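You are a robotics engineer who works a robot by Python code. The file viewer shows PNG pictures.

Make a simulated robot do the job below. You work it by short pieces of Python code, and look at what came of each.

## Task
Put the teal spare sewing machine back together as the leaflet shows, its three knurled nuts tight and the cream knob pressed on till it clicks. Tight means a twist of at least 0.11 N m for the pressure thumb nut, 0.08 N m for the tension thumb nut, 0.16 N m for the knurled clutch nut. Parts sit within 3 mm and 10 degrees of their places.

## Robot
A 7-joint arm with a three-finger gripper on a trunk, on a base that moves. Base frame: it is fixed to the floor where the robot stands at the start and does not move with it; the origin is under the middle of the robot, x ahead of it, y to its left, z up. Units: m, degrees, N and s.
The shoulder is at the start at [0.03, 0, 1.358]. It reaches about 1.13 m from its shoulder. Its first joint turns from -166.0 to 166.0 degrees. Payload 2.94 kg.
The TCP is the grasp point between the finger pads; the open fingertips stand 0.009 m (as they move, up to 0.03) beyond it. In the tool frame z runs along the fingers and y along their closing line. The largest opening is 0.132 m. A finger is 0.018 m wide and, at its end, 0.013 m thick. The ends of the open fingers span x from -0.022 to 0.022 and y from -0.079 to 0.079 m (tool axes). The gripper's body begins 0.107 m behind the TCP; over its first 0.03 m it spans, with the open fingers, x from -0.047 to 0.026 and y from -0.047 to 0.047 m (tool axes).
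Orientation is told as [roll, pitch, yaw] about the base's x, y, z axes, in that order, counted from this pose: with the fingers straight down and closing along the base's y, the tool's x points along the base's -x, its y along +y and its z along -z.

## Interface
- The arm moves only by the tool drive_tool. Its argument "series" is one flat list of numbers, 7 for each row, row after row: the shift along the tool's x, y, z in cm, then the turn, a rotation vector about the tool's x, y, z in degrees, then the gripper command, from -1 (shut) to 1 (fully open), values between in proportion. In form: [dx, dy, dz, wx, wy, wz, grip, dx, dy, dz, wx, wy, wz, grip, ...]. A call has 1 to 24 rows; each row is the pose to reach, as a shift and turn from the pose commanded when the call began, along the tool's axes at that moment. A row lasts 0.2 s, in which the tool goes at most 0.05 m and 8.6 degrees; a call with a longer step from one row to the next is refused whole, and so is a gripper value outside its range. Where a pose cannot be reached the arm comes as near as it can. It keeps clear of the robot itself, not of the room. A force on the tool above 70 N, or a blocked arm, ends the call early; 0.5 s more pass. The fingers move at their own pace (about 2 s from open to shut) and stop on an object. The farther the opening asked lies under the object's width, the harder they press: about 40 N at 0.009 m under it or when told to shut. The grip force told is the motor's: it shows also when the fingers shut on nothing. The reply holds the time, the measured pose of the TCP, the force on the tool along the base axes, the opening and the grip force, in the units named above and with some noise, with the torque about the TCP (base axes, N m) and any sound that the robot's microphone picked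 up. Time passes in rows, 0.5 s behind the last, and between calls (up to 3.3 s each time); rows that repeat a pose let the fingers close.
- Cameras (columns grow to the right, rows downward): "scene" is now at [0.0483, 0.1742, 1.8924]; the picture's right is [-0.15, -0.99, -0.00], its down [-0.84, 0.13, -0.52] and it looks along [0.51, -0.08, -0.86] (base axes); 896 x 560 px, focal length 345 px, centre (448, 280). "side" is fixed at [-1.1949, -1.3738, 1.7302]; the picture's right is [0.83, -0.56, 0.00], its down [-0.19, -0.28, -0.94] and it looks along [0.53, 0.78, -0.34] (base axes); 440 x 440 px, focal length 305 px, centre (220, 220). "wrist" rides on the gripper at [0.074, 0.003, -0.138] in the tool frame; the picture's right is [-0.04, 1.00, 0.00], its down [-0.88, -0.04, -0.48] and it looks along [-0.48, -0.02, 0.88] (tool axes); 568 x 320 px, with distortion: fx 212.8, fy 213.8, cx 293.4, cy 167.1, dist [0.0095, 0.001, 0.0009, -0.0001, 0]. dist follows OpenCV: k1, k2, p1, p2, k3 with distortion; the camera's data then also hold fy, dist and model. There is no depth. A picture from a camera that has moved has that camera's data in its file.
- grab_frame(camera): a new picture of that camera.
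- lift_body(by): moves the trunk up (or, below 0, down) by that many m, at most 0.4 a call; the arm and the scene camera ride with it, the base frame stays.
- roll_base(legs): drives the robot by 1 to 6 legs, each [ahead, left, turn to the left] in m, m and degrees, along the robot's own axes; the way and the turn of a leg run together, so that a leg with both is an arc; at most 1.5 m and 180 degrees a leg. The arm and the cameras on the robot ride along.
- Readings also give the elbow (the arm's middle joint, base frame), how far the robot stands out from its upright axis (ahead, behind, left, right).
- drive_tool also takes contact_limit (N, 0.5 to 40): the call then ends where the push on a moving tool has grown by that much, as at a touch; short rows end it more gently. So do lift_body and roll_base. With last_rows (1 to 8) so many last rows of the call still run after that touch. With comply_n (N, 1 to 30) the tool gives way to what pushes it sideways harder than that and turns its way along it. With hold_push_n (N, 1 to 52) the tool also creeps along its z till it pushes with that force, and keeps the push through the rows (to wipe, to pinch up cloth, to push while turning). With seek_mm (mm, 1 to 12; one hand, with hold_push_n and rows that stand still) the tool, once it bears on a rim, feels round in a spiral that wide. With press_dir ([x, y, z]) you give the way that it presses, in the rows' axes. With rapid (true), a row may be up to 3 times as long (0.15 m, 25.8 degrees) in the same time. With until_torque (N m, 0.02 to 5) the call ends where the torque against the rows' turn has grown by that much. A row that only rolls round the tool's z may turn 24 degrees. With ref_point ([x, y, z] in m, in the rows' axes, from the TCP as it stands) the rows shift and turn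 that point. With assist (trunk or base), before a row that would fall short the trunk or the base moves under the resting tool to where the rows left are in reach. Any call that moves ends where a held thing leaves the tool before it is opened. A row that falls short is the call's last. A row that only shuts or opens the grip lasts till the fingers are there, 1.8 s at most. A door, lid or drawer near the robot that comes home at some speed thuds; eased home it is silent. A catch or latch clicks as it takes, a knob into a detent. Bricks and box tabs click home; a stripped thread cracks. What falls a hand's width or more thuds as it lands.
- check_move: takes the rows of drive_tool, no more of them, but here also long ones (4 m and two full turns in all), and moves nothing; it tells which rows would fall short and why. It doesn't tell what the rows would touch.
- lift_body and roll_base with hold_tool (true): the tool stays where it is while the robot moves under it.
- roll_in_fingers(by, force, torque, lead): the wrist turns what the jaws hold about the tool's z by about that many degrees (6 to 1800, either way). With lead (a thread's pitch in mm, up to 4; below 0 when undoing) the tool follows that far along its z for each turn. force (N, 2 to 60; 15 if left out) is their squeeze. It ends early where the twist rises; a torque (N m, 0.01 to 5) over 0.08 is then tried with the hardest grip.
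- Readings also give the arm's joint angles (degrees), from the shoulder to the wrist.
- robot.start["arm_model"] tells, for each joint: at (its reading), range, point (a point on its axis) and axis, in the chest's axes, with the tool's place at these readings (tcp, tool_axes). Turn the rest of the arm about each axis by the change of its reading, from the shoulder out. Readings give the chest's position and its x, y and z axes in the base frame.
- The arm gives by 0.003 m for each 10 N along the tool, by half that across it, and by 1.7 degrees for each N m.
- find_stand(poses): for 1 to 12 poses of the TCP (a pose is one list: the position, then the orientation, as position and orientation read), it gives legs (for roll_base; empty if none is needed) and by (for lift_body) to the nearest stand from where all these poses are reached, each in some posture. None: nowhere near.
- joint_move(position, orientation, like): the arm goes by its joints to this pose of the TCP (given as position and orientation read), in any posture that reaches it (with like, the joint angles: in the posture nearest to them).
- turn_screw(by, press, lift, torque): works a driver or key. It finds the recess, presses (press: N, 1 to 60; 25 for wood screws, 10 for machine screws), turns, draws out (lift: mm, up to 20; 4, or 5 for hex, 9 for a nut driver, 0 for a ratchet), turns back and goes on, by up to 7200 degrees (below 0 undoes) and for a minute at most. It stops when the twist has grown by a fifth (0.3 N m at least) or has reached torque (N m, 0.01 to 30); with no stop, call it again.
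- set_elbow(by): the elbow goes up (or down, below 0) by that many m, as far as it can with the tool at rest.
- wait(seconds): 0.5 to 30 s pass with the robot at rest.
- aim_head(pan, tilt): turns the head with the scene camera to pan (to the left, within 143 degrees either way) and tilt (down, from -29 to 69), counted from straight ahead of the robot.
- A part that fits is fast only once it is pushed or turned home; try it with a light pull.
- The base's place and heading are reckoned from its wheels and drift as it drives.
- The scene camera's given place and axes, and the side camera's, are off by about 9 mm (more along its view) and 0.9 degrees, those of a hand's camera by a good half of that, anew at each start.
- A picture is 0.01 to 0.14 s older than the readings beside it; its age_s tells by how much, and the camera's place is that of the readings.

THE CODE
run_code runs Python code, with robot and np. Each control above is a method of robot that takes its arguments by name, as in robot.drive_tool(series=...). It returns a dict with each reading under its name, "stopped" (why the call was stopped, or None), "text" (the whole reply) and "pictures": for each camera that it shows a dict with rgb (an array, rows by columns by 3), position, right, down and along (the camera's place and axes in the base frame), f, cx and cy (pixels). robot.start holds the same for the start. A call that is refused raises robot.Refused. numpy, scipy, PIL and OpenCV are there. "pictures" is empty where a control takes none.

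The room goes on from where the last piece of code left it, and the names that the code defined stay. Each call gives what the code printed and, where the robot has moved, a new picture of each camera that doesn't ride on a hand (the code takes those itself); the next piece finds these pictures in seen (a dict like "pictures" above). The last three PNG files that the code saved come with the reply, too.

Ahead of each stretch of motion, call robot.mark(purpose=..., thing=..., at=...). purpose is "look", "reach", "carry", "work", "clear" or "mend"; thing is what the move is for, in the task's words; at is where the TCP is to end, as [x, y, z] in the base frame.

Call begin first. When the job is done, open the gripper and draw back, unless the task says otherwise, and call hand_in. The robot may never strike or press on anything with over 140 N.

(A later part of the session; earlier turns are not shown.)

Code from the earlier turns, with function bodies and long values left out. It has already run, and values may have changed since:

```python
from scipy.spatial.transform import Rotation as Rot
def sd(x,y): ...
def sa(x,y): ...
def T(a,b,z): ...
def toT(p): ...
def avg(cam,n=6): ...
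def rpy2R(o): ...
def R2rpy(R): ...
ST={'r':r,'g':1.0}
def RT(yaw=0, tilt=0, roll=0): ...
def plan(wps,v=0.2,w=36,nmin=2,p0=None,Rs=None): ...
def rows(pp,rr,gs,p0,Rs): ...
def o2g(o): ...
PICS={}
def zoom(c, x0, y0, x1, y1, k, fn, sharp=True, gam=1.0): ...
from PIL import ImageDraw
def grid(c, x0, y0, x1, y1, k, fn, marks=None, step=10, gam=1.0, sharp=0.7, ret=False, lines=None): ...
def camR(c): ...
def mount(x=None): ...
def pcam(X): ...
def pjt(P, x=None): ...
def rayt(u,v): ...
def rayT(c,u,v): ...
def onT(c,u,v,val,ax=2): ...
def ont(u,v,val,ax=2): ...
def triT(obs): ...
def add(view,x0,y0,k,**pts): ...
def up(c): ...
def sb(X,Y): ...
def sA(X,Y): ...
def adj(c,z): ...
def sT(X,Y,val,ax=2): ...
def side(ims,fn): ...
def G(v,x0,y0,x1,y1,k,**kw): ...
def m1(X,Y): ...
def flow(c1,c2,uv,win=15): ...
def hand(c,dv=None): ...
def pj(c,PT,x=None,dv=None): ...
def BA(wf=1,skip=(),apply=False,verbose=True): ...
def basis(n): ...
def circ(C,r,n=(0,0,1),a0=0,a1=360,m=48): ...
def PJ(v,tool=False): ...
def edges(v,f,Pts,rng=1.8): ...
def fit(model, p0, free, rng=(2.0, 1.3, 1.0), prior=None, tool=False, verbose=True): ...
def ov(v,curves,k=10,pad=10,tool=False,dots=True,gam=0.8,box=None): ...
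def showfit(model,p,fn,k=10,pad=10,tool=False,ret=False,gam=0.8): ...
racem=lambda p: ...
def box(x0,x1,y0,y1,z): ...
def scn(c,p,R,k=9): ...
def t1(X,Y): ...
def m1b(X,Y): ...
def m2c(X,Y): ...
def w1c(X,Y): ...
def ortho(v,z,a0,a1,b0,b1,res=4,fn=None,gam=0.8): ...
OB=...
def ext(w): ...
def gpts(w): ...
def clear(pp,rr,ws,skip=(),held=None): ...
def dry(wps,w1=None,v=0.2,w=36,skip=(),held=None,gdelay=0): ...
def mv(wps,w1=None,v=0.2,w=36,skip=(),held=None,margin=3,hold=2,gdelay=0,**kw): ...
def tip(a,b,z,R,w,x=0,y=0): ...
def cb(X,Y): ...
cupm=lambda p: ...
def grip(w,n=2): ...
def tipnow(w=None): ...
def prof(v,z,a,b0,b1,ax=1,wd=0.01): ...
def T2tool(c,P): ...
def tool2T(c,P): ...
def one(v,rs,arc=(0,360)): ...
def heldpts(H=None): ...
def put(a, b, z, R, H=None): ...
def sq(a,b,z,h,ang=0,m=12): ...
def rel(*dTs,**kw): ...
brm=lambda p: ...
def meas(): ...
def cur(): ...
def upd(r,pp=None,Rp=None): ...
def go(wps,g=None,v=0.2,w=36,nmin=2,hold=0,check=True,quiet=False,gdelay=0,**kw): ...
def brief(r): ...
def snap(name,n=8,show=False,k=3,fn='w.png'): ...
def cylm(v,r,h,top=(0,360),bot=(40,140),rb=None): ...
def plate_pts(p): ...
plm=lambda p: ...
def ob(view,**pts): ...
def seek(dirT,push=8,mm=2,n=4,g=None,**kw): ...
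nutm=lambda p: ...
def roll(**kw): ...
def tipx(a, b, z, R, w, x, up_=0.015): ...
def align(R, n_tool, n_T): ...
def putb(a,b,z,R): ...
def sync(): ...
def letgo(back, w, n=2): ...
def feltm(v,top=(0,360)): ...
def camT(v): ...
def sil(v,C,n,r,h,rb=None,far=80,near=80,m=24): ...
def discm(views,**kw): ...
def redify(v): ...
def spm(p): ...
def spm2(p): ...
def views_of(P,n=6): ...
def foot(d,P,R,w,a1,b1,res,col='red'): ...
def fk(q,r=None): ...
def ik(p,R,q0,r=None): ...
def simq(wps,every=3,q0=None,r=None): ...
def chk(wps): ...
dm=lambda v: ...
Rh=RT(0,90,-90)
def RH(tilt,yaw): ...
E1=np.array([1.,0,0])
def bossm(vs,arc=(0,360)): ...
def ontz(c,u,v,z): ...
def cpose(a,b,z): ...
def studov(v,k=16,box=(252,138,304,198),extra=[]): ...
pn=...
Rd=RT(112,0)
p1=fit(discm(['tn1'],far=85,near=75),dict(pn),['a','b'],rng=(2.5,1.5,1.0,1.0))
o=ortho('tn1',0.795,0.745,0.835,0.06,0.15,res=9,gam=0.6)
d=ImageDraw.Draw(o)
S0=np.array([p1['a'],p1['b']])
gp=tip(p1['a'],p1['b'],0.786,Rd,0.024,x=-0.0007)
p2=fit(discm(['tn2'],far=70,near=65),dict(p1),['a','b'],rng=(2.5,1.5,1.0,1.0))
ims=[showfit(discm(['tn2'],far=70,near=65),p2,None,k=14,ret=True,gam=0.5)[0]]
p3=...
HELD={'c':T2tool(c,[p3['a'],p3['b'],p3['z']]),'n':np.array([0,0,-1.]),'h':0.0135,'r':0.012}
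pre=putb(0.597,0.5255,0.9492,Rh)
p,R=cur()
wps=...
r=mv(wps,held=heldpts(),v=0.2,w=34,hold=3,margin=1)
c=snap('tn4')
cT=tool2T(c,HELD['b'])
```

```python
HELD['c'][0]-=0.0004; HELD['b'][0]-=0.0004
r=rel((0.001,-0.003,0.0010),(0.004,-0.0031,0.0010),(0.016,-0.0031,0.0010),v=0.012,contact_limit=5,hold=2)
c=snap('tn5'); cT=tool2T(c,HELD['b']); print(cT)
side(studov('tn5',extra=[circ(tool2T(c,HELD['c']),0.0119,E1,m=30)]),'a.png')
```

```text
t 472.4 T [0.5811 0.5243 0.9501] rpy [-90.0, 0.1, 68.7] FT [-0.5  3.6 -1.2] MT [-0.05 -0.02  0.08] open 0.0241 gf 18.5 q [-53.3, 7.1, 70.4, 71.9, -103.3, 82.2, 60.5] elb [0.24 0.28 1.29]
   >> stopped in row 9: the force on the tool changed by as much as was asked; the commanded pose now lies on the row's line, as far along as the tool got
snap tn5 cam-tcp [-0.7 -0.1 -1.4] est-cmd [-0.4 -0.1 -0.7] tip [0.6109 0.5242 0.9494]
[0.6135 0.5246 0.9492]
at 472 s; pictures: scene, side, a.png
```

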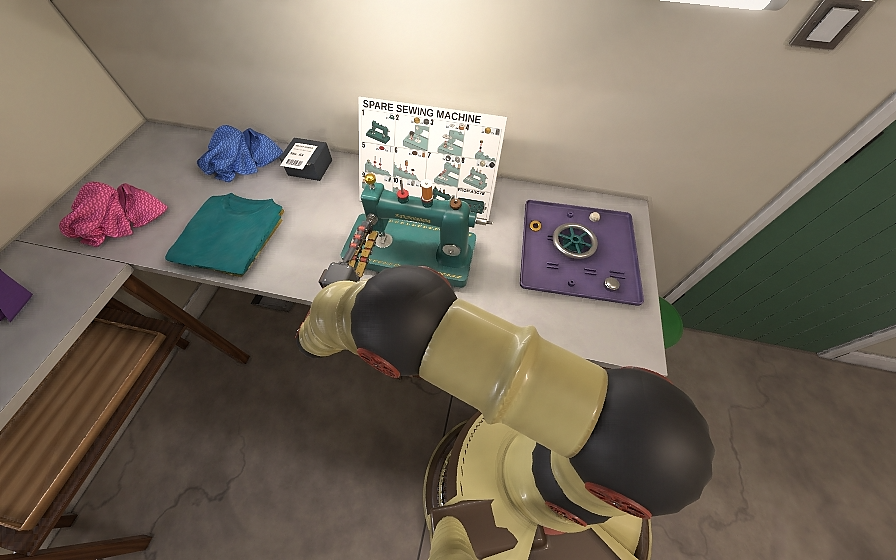

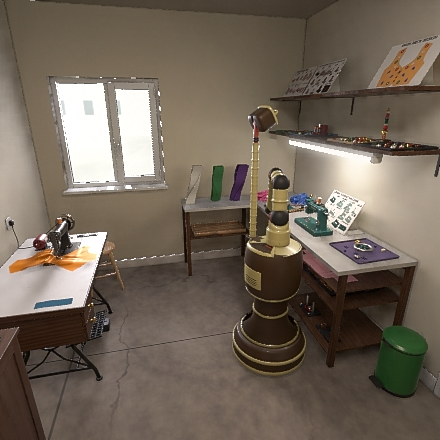

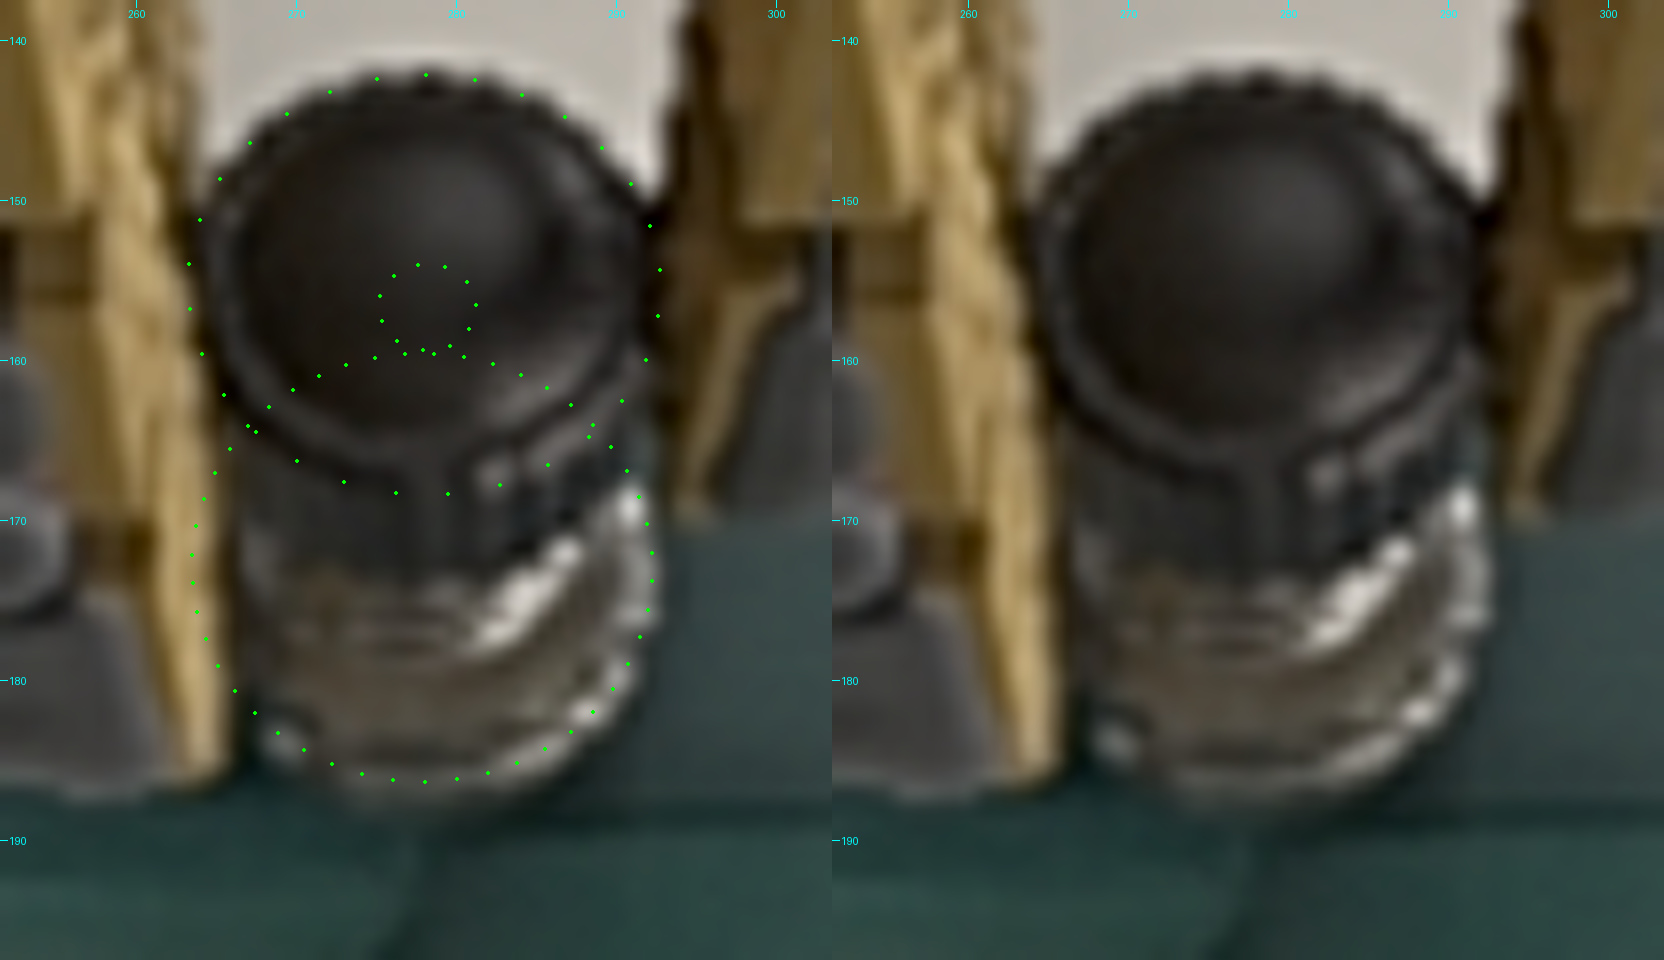

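```python
robot.mark(purpose='work',thing='tension thumb nut',at=[float(x) for x in cur()[0]+T(0.005,0,0)])
r=rel((0.0003,0.0008,-0.0003),(0.006,0.0008,-0.0003),v=0.008,contact_limit=5,hold=3)
c=snap('tn6'); cT=tool2T(c,HELD['b']); print(cT)
print(toT(np.array(r['contact_force'])))
```

```text
t 473.8 T [0.5811 0.5244 0.95  ] rpy [-90.2, 0.1, 68.6] FT [ 0.4 -0.2  2.6] MT [ 0.02 -0.12  0.02] open 0.0241 gf 18.4 q [-53.3, 7.5, 70.3, 71.6, -103.3, 82.5, 60.5] elb [0.25 0.29 1.29]
   >> stopped in row 5: the force on the tool changed by as much as was asked; the commanded pose now lies on the row's line, as far along as the tool got
snap tn6 cam-tcp [-0.9  1.2 -0.5] est-cmd [-0.5  0.6 -0.3] tip [0.6108 0.525  0.9498]
[0.6134 0.5254 0.9495]
[ 0.3885 -0.1705  2.6   ]
at 474 s; pictures: scene, side
```

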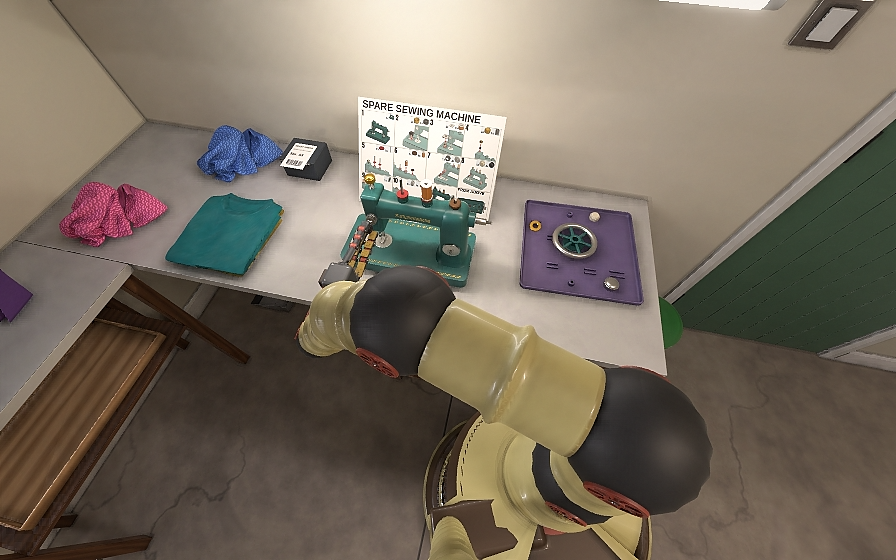

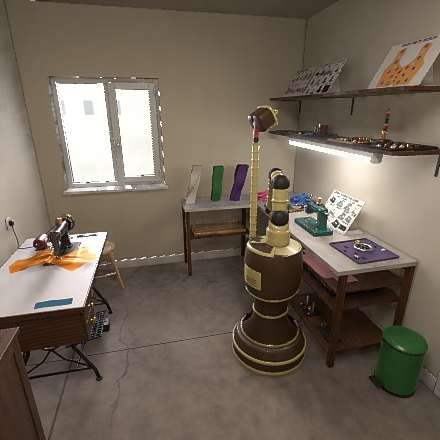

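```python
r=roll(by=1800,force=15,torque=0.115,lead=1.0)
print(r['text'])
c=snap('tn7'); print(tool2T(c,HELD['b']))
side(studov('tn7',box=(248,130,308,198),k=14),'a.png')
```

```text
t 532.4 T [0.5837 0.5243 0.9498] rpy [88.7, -79.6, -109.4] FT [ 0.3 -0.4 -0.1] MT [-0.04 -0.04  0.  ] open 0.0357 gf 0.0 q [-52.9, 2.8, 77.7, 66.4, -103.8, 81.0, 158.8] elb [0.24 0.27 1.28]
   >> fingers rolled: 1000.0
   >> strokes: 7
time: 532.4
position: [0.7343, 0.2765, 0.9498]
orientation: [88.7, -79.6, -109.4]
contact_force: [-1.0, 0.0, 0.3]
mean force: [0.18, -0.45, -0.09]
ft_torque: [-0.05, -0.02, 0.0]
opening: 0.0357
grasp_force: 0.0
joint angles: [-52.9, 2.8, 77.7, 66.4, -103.8, 81.0, 158.8]
elbow: [0.3224, 0.1602, 1.2808]
trunk travel left (down, up): [-0.123, 0.417]
robot x, y, heading: [0.1501, -0.0316, -0.1]
stands out: [0.624, 0.282, 0.466, 0.27]
chest position: [0.1536, -0.0267, 1.0581]
chest axes: [[1.0, 0.0006, -0.0031], [-0.0006, 1.0, -0.0037], [0.0031, 0.0037, 1.0]]
head pan, tilt: [-8.9, 58.6]
fingers rolled: 1000.0
strokes: 7
snap tn7 cam-tcp [-1.9  0.3  1.8] est-cmd [-0.9  0.2  0.9] tip [0.6125 0.5249 0.9505]
[0.6155 0.5251 0.951 ]
at 532 s; pictures: scene, side, a.png
```

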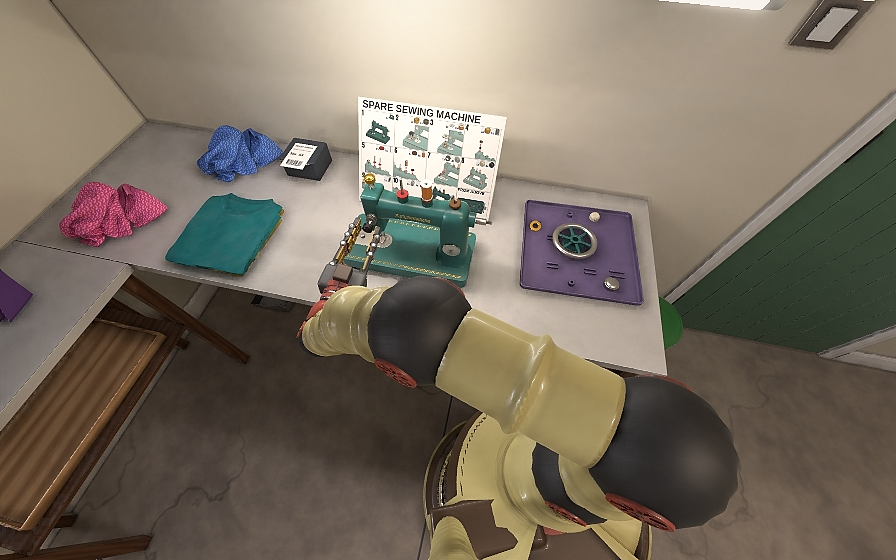

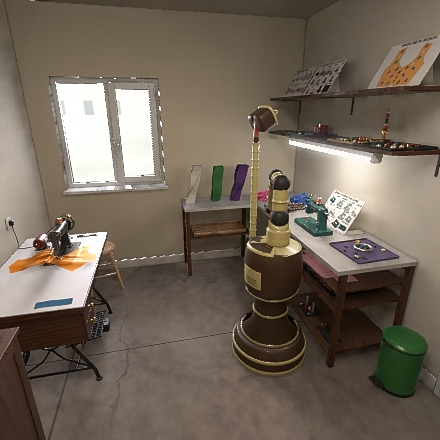

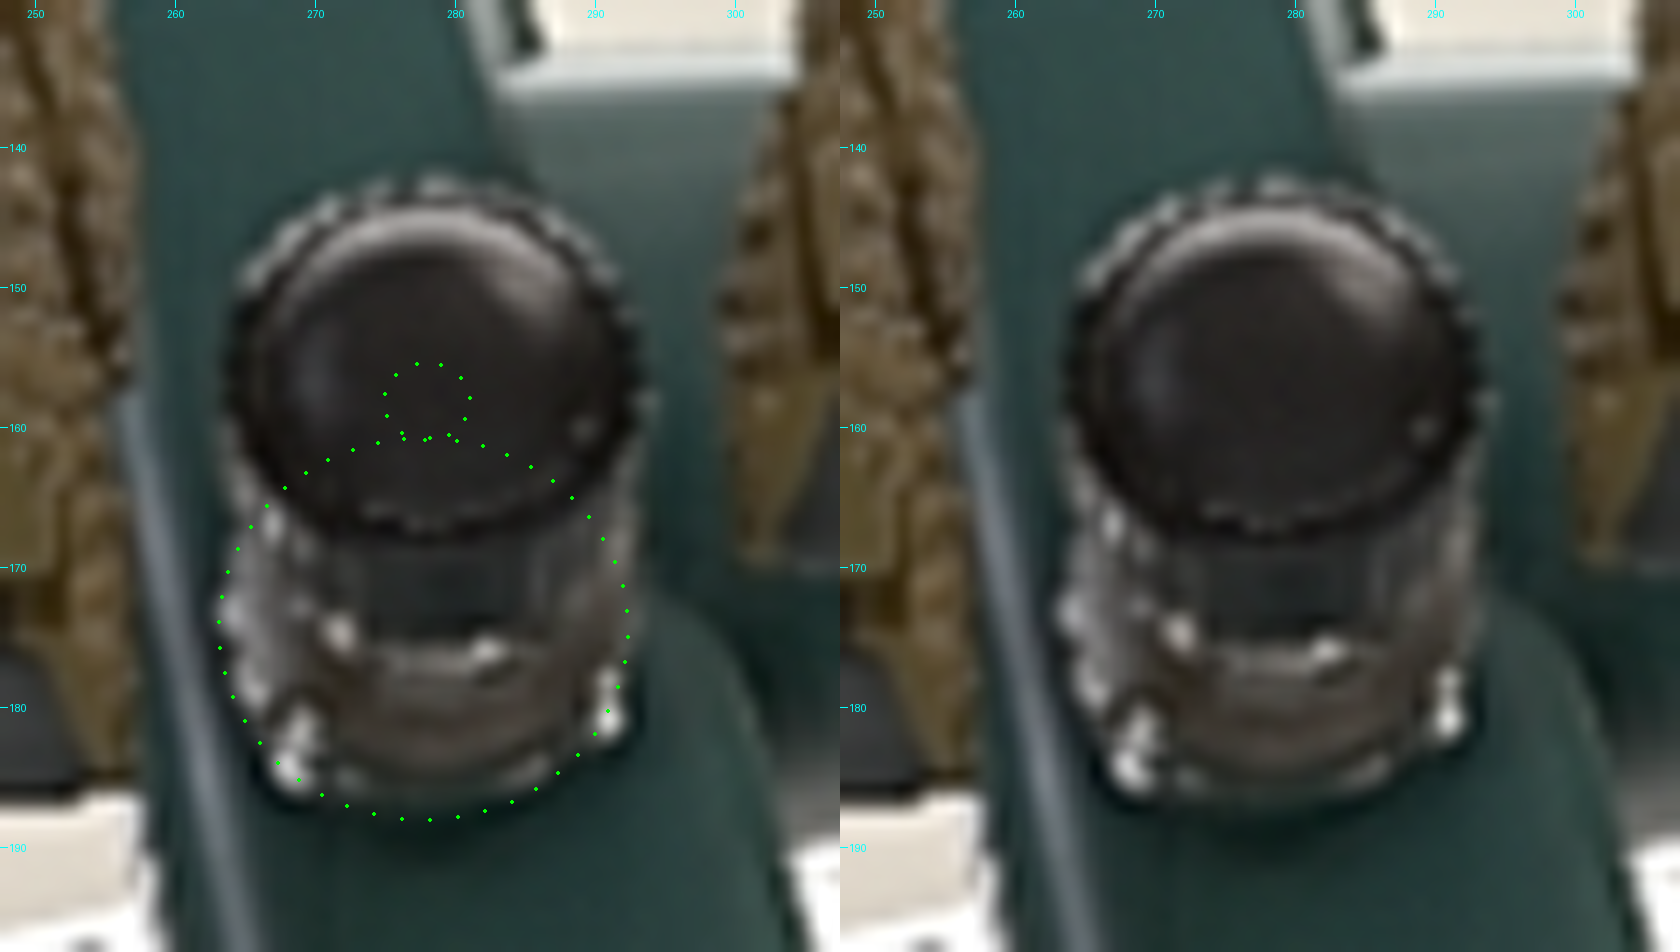

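```python
r=roll(by=1800,force=15,torque=0.115,lead=1.0)
print(r['text'])
c=snap('tn8'); print(tool2T(c,HELD['b']))
side(studov('tn8',box=(248,130,308,198),k=14),'a.png')
```

```text
t 574.7 T [0.584  0.5251 0.9503] rpy [-90.8, 52.2, 68.3] FT [ 0.1 -0.2 -0.4] MT [-0.01 -0.    0.  ] open 0.0357 gf 0.0 q [-53.0, 18.5, 50.9, 86.5, -104.7, 84.1, 14.8] elb [0.26 0.32 1.31]
   >> fingers rolled: 421.0
   >> strokes: 5
   >> stopped: the twist at the wrist rose to the torque asked for
time: 574.7
position: [0.7349, 0.2771, 0.9503]
orientation: [-90.8, 52.2, 68.3]
contact_force: [-0.9, -1.4, -0.5]
mean force: [0.04, -0.26, -0.45]
ft_torque: [-0.01, 0.0, 0.0]
opening: 0.0357
grasp_force: 0.0
joint angles: [-53.0, 18.5, 50.9, 86.5, -104.7, 84.1, 14.8]
elbow: [0.36, 0.2034, 1.3116]
trunk travel left (down, up): [-0.123, 0.417]
robot x, y, heading: [0.1501, -0.0316, -0.1]
stands out: [0.623, 0.282, 0.467, 0.27]
chest position: [0.1539, -0.0264, 1.0581]
chest axes: [[1.0, 0.0006, -0.0034], [-0.0006, 1.0, -0.0041], [0.0034, 0.0041, 1.0]]
head pan, tilt: [-8.9, 58.6]
fingers rolled: 421.0
strokes: 5
stopped: the twist at the wrist rose to the torque asked for
snap tn8 cam-tcp [-2.2 -1.3 -0.6] est-cmd [-1.1 -0.7 -0.3] tip [0.6126 0.5245 0.9502]
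[0.6157 0.5246 0.9498]
at 575 s; pictures: scene, side, a.png
```

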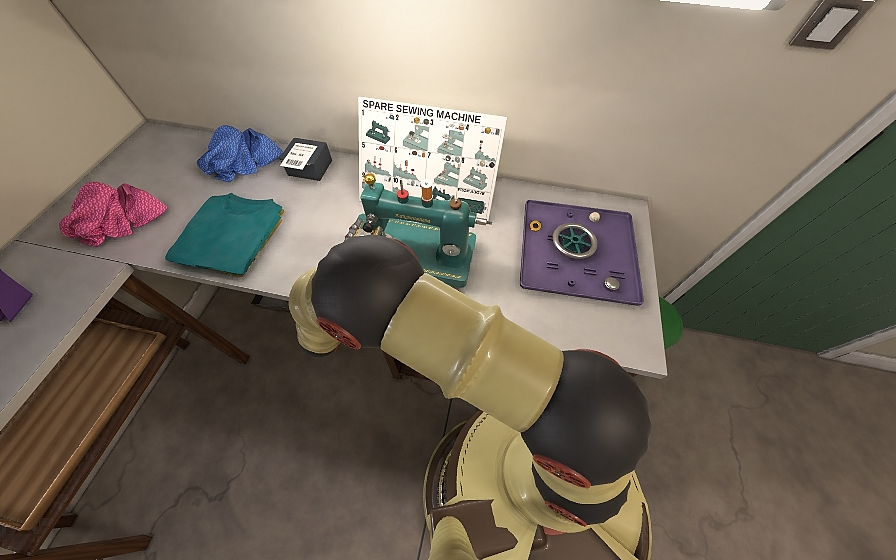

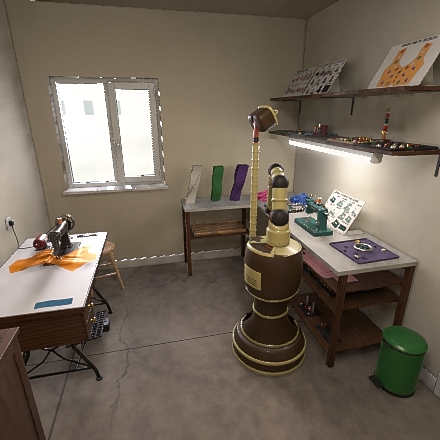

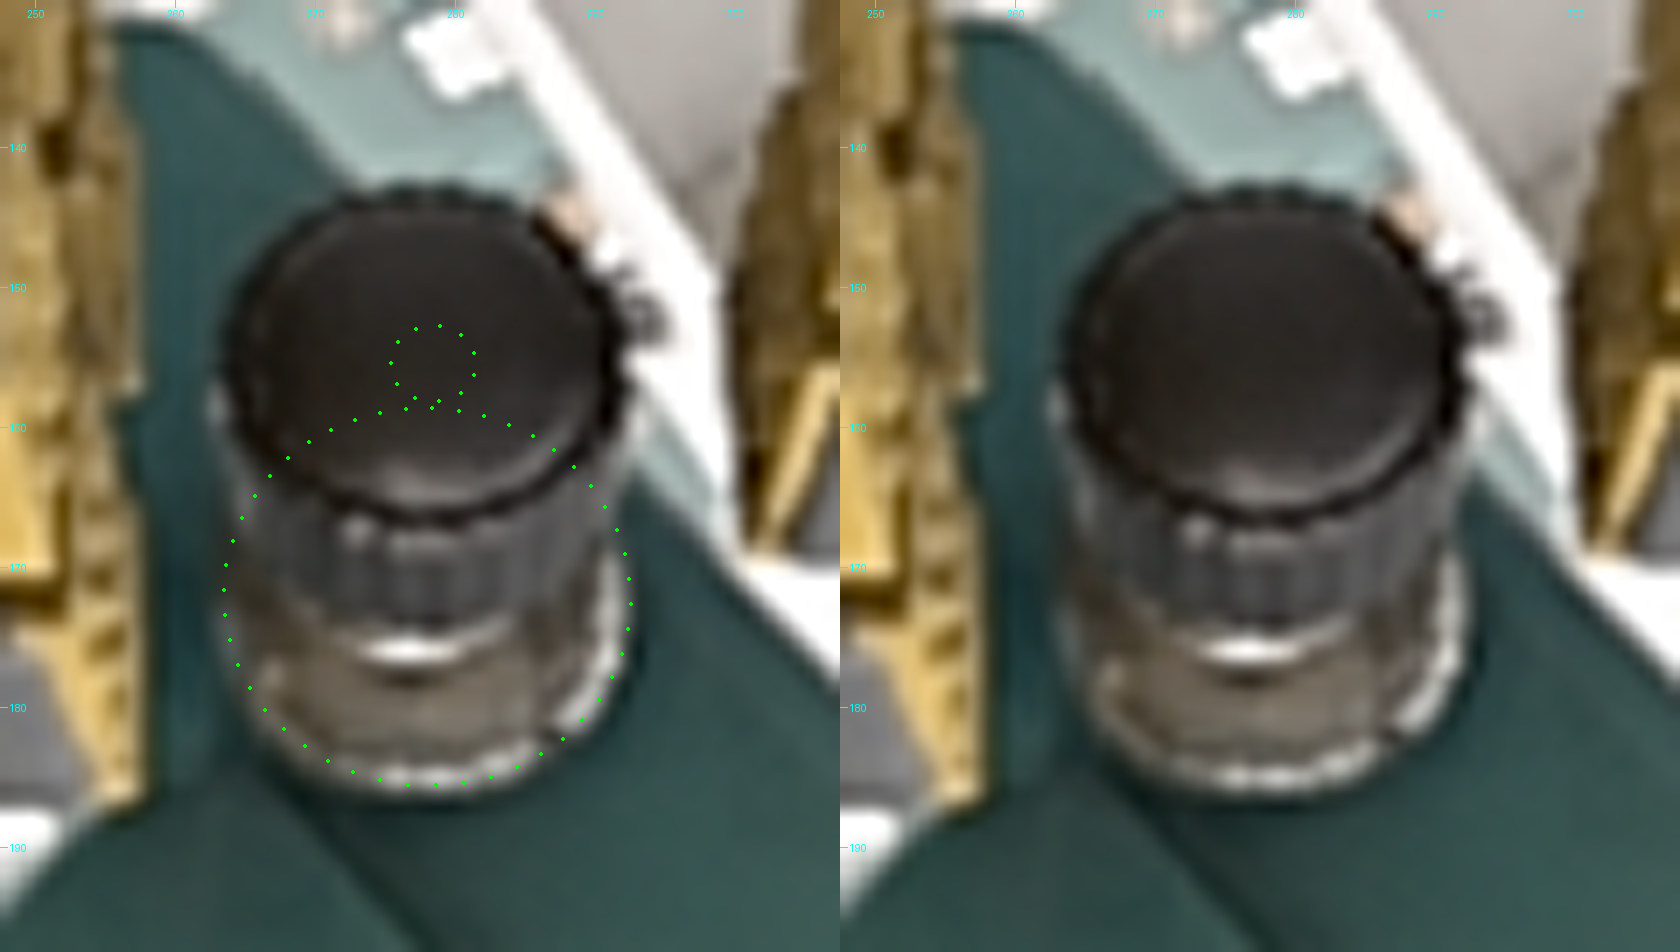

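```python
def tq(n=12):
    L=[robot.grab_frame(camera='side') for _ in range(n)]
    if 'ft_torque' not in L[0]: return None
    R=meas()[1]; t=np.mean([l['ft_torque'] for l in L],0); f=np.mean([l['contact_force'] for l in L],0)
    return (R.T@t).round(3),(R.T@f).round(2)
print('open',tq())
r=grip(0.0160,n=3); t0=tq(); print('gripped',t0, ST['r']['ft_torque'])
ser=[]
for a in [0.4,0.8,1.2,1.5,1.5,1.5]: ser+=[0,0,0,0,0,a,ST['g']]
R=cur()[1]; r=robot.drive_tool(series=ser,until_torque=0.16); upd(r,None,R@Rot.from_euler('z',1.5,degrees=True).as_matrix()); sync(); brief(r)
print('twisted',tq(), r['ft_torque'])
```

```text
open None
t 576.5 T [0.5839 0.5251 0.9501] rpy [-90.5, 52.5, 68.3] FT [ 0.2 -0.4 -0. ] MT [-0.02  0.   -0.04] open 0.0245 gf 30.6 q [-53.0, 18.5, 50.8, 86.6, -104.5, 84.1, 14.6] elb [0.26 0.32 1.31]
gripped None [-0.02, 0.01, -0.04]
t 578.3 T [0.584  0.525  0.9501] rpy [-90.6, 51.6, 68.3] FT [ 1.1  0.2 -0.6] MT [-0.09  0.04  0.  ] open 0.0245 gf 30.1 q [-53.0, 18.3, 51.0, 86.6, -104.7, 84.1, 15.5] elb [0.26 0.32 1.31]
   >> stopped in row 5: the torque grew by the amount asked; the commanded pose is now the measured one
twisted None [-0.07, 0.07, 0.0]
at 578 s; pictures: scene, side
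```

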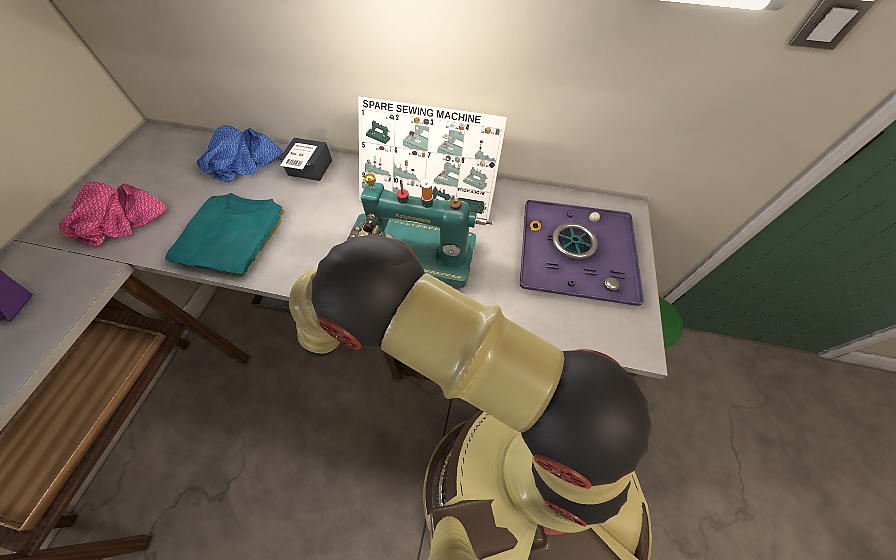

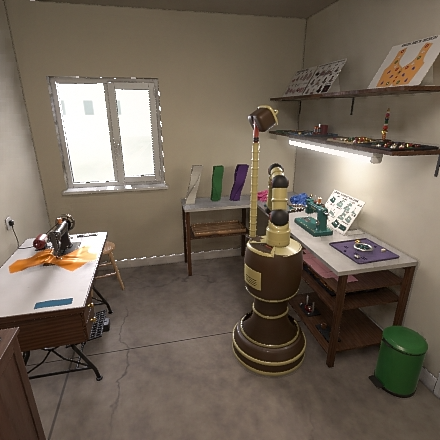

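```python
K0=np.array([0.927,-0.078,0.795]); print(views_of(K0,10))
KS=np.array([0.6242,0.3207,0.8844]); print(views_of(KS,12))
ims=[ov(v,[circ(K0,0.016,m=6)],k=8,pad=8,gam=1.2) for v in ['ri1','ri2','d2','fe5','pin9']]
print([i.size for i in ims]); side(ims,'a.png')
ims=[ov(v,[circ(KS+[0.008,0,0],0.02,E1,m=6)],k=8,pad=8,gam=0.8) for d,v,uv in views_of(KS,12) if v in ('m2','m1','leafR','fe3','ri6','so6','fe4','pm1')][:4]
print([i.size for i in ims]); side(ims,'b.png')
```

```text
[(0.178, 'pl2', [111.0, 277.0]), (0.186, 'ri2', [188.0, 157.0]), (0.186, 'ri3', [189.0, 157.0]), (0.188, 'n2', [410.0, 208.0]), (0.201, 'fe7', [208.0, 117.0]), (0.202, 'fe6', [207.0, 117.0]), (0.202, 'ri1', [200.0, 167.0]), (0.204, 'bob2', [251.0, 119.0]), (0.207, 'pl1', [144.0, 277.0]), (0.213, 'n1', [385.0, 215.0])]
[(0.247, 'm2', [227.0, 189.0]), (0.283, 'tn7', [537.0, 187.0]), (0.291, 'ri7', [279.0, 240.0]), (0.291, 'ri8', [279.0, 240.0]), (0.302, 'fe4', [398.0, 272.0]), (0.303, 'fe9', [335.0, 247.0]), (0.305, 'ri6', [279.0, 242.0]), (0.307, 'ri5', [279.0, 240.0]), (0.312, 'ri4', [280.0, 243.0]), (0.321, 'pin11', [333.0, 250.0]), (0.322, 'so6', [330.0, 251.0]), (0.339, 'pin7', [378.0, 248.0])]
[(392, 368), (424, 392), (464, 368), (368, 328), (392, 360)]
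[(392, 280), (408, 240), (360, 168), (360, 168)]
at 578 s; pictures: b.png
```

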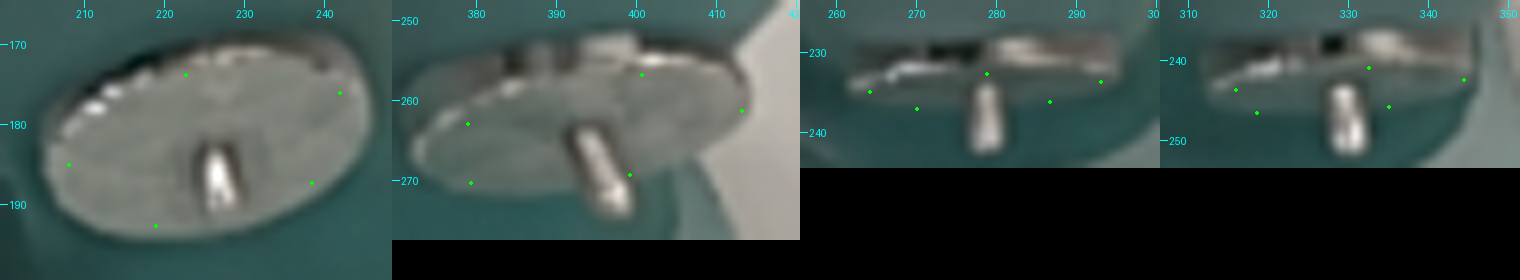

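```python
ims=[ov(v,[circ(K0,0.016,m=6)],k=8,pad=8,gam=1.3) for v in ['ri1','d2','fe5','n2']]
side(ims,'a.png')
def dial(vs): return lambda p:[(v,circ([p['a'],p['b'],p['z']],p['ro'],E1)) for v in vs]
pk=fit(dial(['m2','fe4','tn7']),dict(a=0.632,b=0.321,z=0.8838,ro=0.023),['a','b','z','ro'],rng=(2,1.3,1.0),prior={'a':0.002})
ims=showfit(dial(['m2','fe4','tn7']),pk,None,k=8,ret=True,pad=12); print([i.size for i in ims]); side(ims,'b.png')
print(onT(PICS['ri6'],278.9,241.8,0.8844),onT(PICS['so6'],330.2,251.0,0.8844),onT(PICS['fe4'],397.8,272.8,0.8844),onT(PICS['m2'],226.8,189.3,0.8844))
```

```text
{'a': 0.633, 'b': 0.3211, 'z': 0.8837, 'ro': 0.0233} rms px 0.36
[(520, 384), (544, 320), (680, 608)]
[0.6238 0.3208 0.8844] [0.6237 0.3211 0.8844] [0.6235 0.3207 0.8844] [0.6244 0.3214 0.8844]
at 578 s; pictures: a.png, b.png
```

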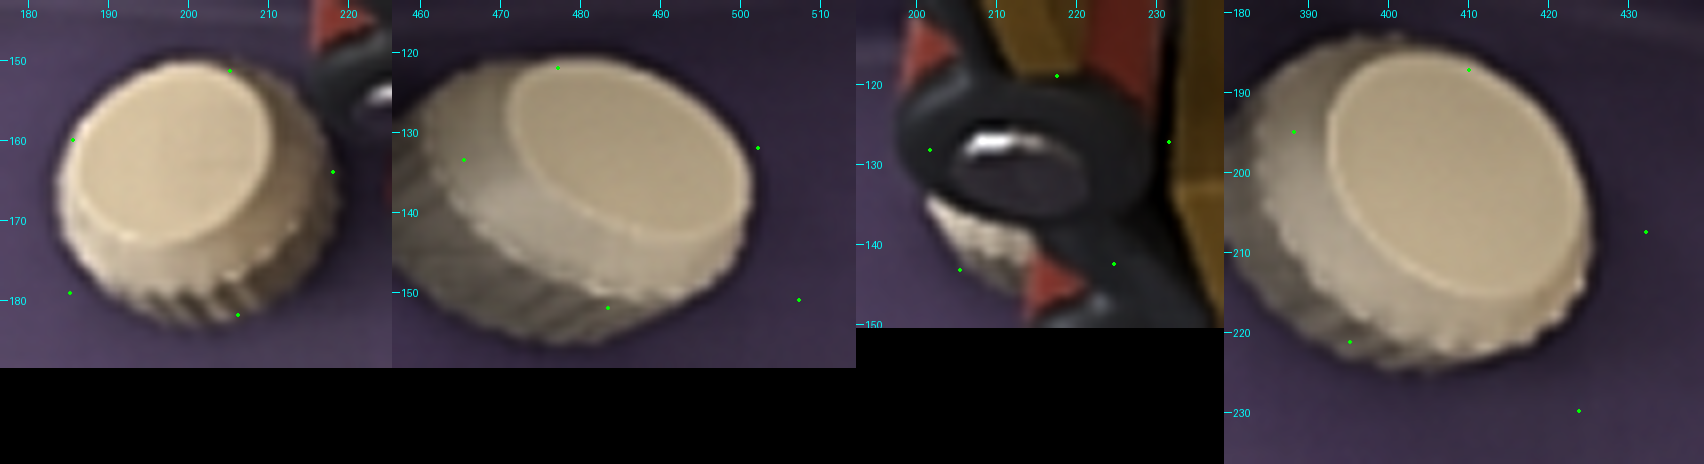

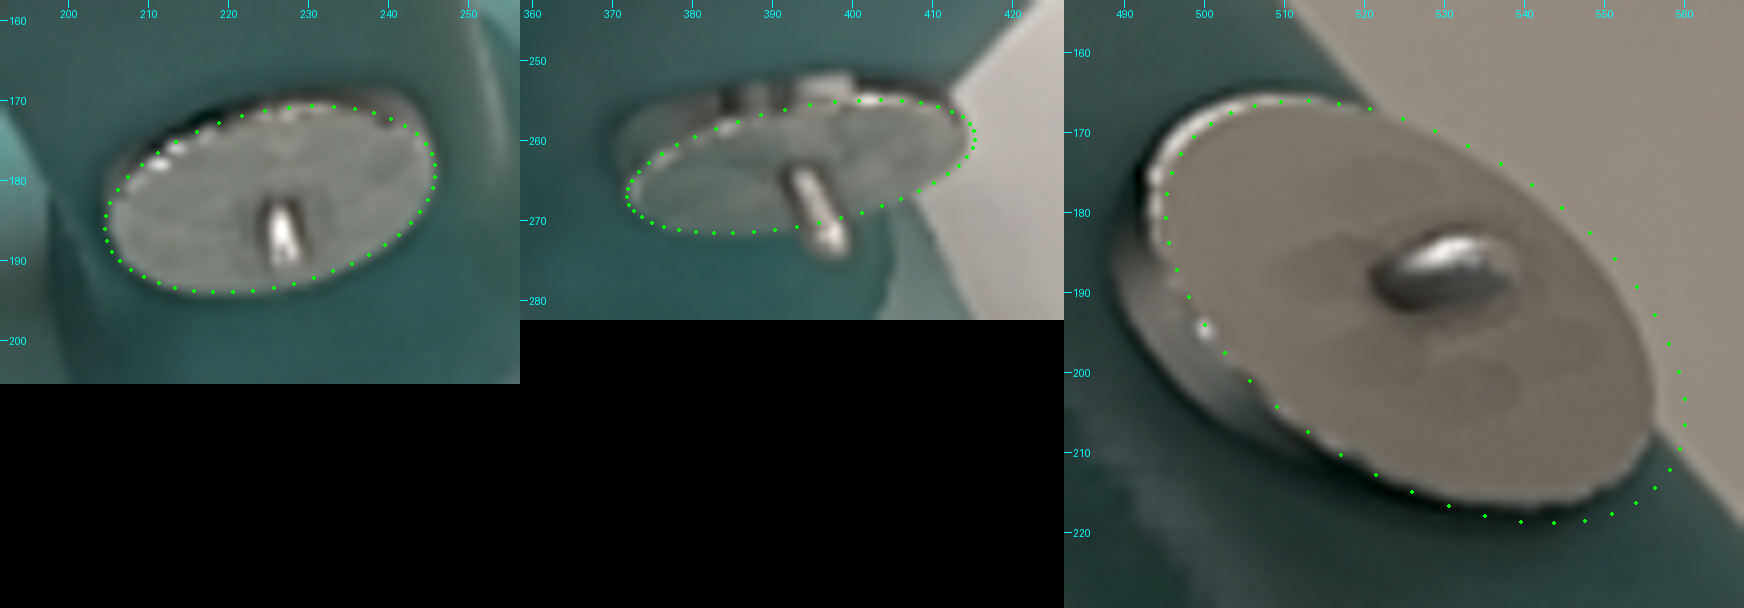

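```python
vs=['ri1','ri2','d2','n2','pin9','ts1','e1']
def knm(vs):
    def m(p):
        out=[]
        for v in vs:
            C=np.array([p['a'],p['b'],p['z']])
            out+=[(v,circ(C,p['rt'],m=24))]+sil(v,C,[0,0,1],p['ro'],p['h'],far=0,near=60)
        return out
    return m
pc_=fit(knm(vs),dict(a=0.926,b=-0.0745,z=0.80,rt=0.0115,ro=0.0152,h=0.0165),['a','b','z','rt','ro','h'],rng=(2.5,1.5,1.0,1.0))
ims=showfit(knm(vs),pc_,None,k=5,ret=True,pad=6,gam=1.2); print([i.size for i in ims]); side(ims,'a.png')
for ro in (-90,-135,-180):
    Rk=RT(0,90,ro)
    wps=[(T(0.54,0.50,0.945),RT(0,90,-140)),(T(0.545,0.321,0.8837),Rk),(T(0.60,0.321,0.8837),Rk)]
    chk(wps)
Q=simq([(T(0.54,0.50,0.945),RT(0,90,-140)),(T(0.545,0.321,0.8837),Rh),(T(0.60,0.321,0.8837),Rh)],every=4)
```

```text
{'a': 0.9306, 'b': -0.0757, 'z': 0.7986, 'rt': 0.0115, 'ro': 0.0155, 'h': 0.0145} rms px 0.31
[(230, 225), (255, 245), (310, 240), (300, 265), (230, 225), (265, 205), (215, 185)]
every row is in reach
every row is in reach
every row is in reach
0 [0.572 0.52  0.949] [ -54.   18.   52.   88. -104.   84.   17.] elb [0.25 0.33 1.31] wr [0.3  0.52 0.95]
4 [0.541 0.408 0.916] [ -54.    8.   63.   98. -104.   87.   51.] elb [0.24 0.29 1.31] wr [0.27 0.41 0.92]
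8 [0.55  0.321 0.884] [ -48.    1.   75.  100. -111.   89.   87.] elb [0.26 0.26 1.29] wr [0.28 0.32 0.88]
10 [0.6   0.321 0.884] [ -40.    3.   74.   98. -119.   87.   86.] elb [0.29 0.25 1.29] wr [0.33 0.32 0.88]
at 578 s; pictures: scene, side, a.png
```

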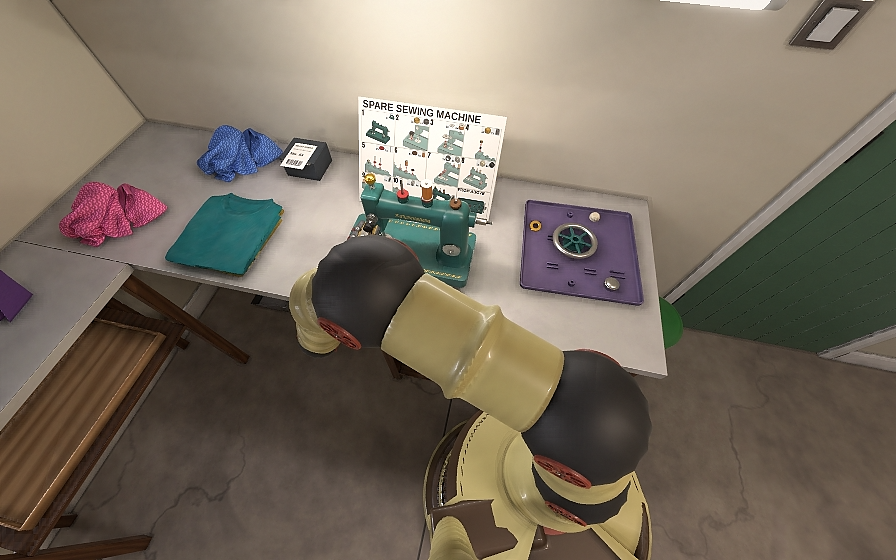

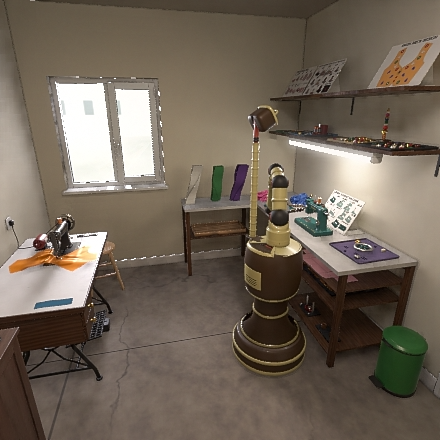

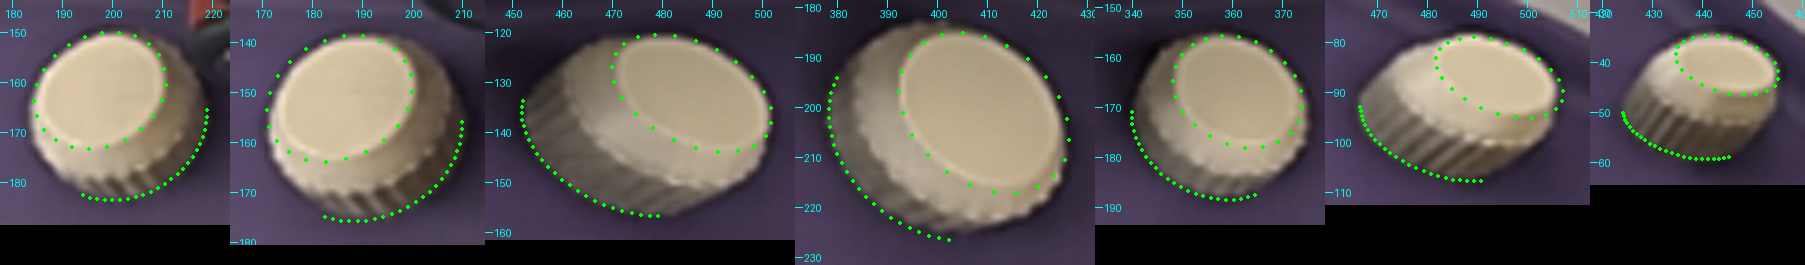

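```python
robot.mark(purpose='clear',thing='tension thumb nut',at=[float(x) for x in cur()[0]])
R=cur()[1]; g=o2g(0.038)
r=robot.drive_tool(series=[0,0,0,0,0,-0.4,g]*2); ST['g']=g; upd(r,None,R); sync(); brief(r)
OB['tnut']=(0.600,0.62,0.5135,0.5375,0.937,0.962)
OB['kshaft']=(0.623,0.64,0.318,0.324,0.8807,0.8867); OB['dial']=(0.633,0.64,0.2978,0.3444,0.8604,0.907)
OB['cream']=(0.915,0.946,-0.0912,-0.060,0.78,0.799)
Rd=RT(30,0)
gp=tip(0.9306,-0.0757,0.7862,Rd,0.039,x=-0.0007)
hov=gp+T(0,0,0.021)
robot.mark(purpose='reach',thing='cream knob',at=[float(x) for x in gp])
p,R=cur()
wps=[(p+T(-0.016,0,0),R),(p+T(-0.036,-0.008,0.001),RH(88,140)),(T(0.535,0.42,0.96),RH(66,122)),(T(0.56,0.22,0.965),RH(26,88)),(T(0.71,0.07,0.935),RH(8,55)),(T(0.89,-0.06,0.885),RH(1,33)),(hov,Rd)]
r=mv(wps,w1=0.039,v=0.22,w=38,margin=0.5,hold=3,skip=('tnut',))
c=snap('k1',show=True)
```

```text
t 579.4 T [0.5837 0.5234 0.9502] rpy [-90.5, 51.7, 68.4] FT [ 1.1 -0.3  0.2] MT [-0.01 -0.01  0.01] open 0.038 gf 0.0 q [-53.0, 18.3, 51.0, 86.7, -104.7, 84.1, 15.4] elb [0.26 0.32 1.31]
clearance mm {'cream': 8.2, 'wheel': 12.3, 'stud': 13.6, 'tspring': 16.2}
t 587.0 T [ 0.9289 -0.0768  0.8436] rpy [-0.7, 0.4, 9.0] FT [-0.  -0.2  0. ] MT [-0.06 -0.02 -0.03] open 0.0393 gf 0.1 q [29.8, 48.5, 8.3, 64.3, -0.9, 58.4, -38.1] elb [ 0.55 -0.02  1.3 ]
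snap k1 cam-tcp [0.7 0.2 0.4] est-cmd [0.3 0.1 0.2] tip [ 0.9291 -0.0772  0.8143]
at 587 s; pictures: scene, side, w.png
```

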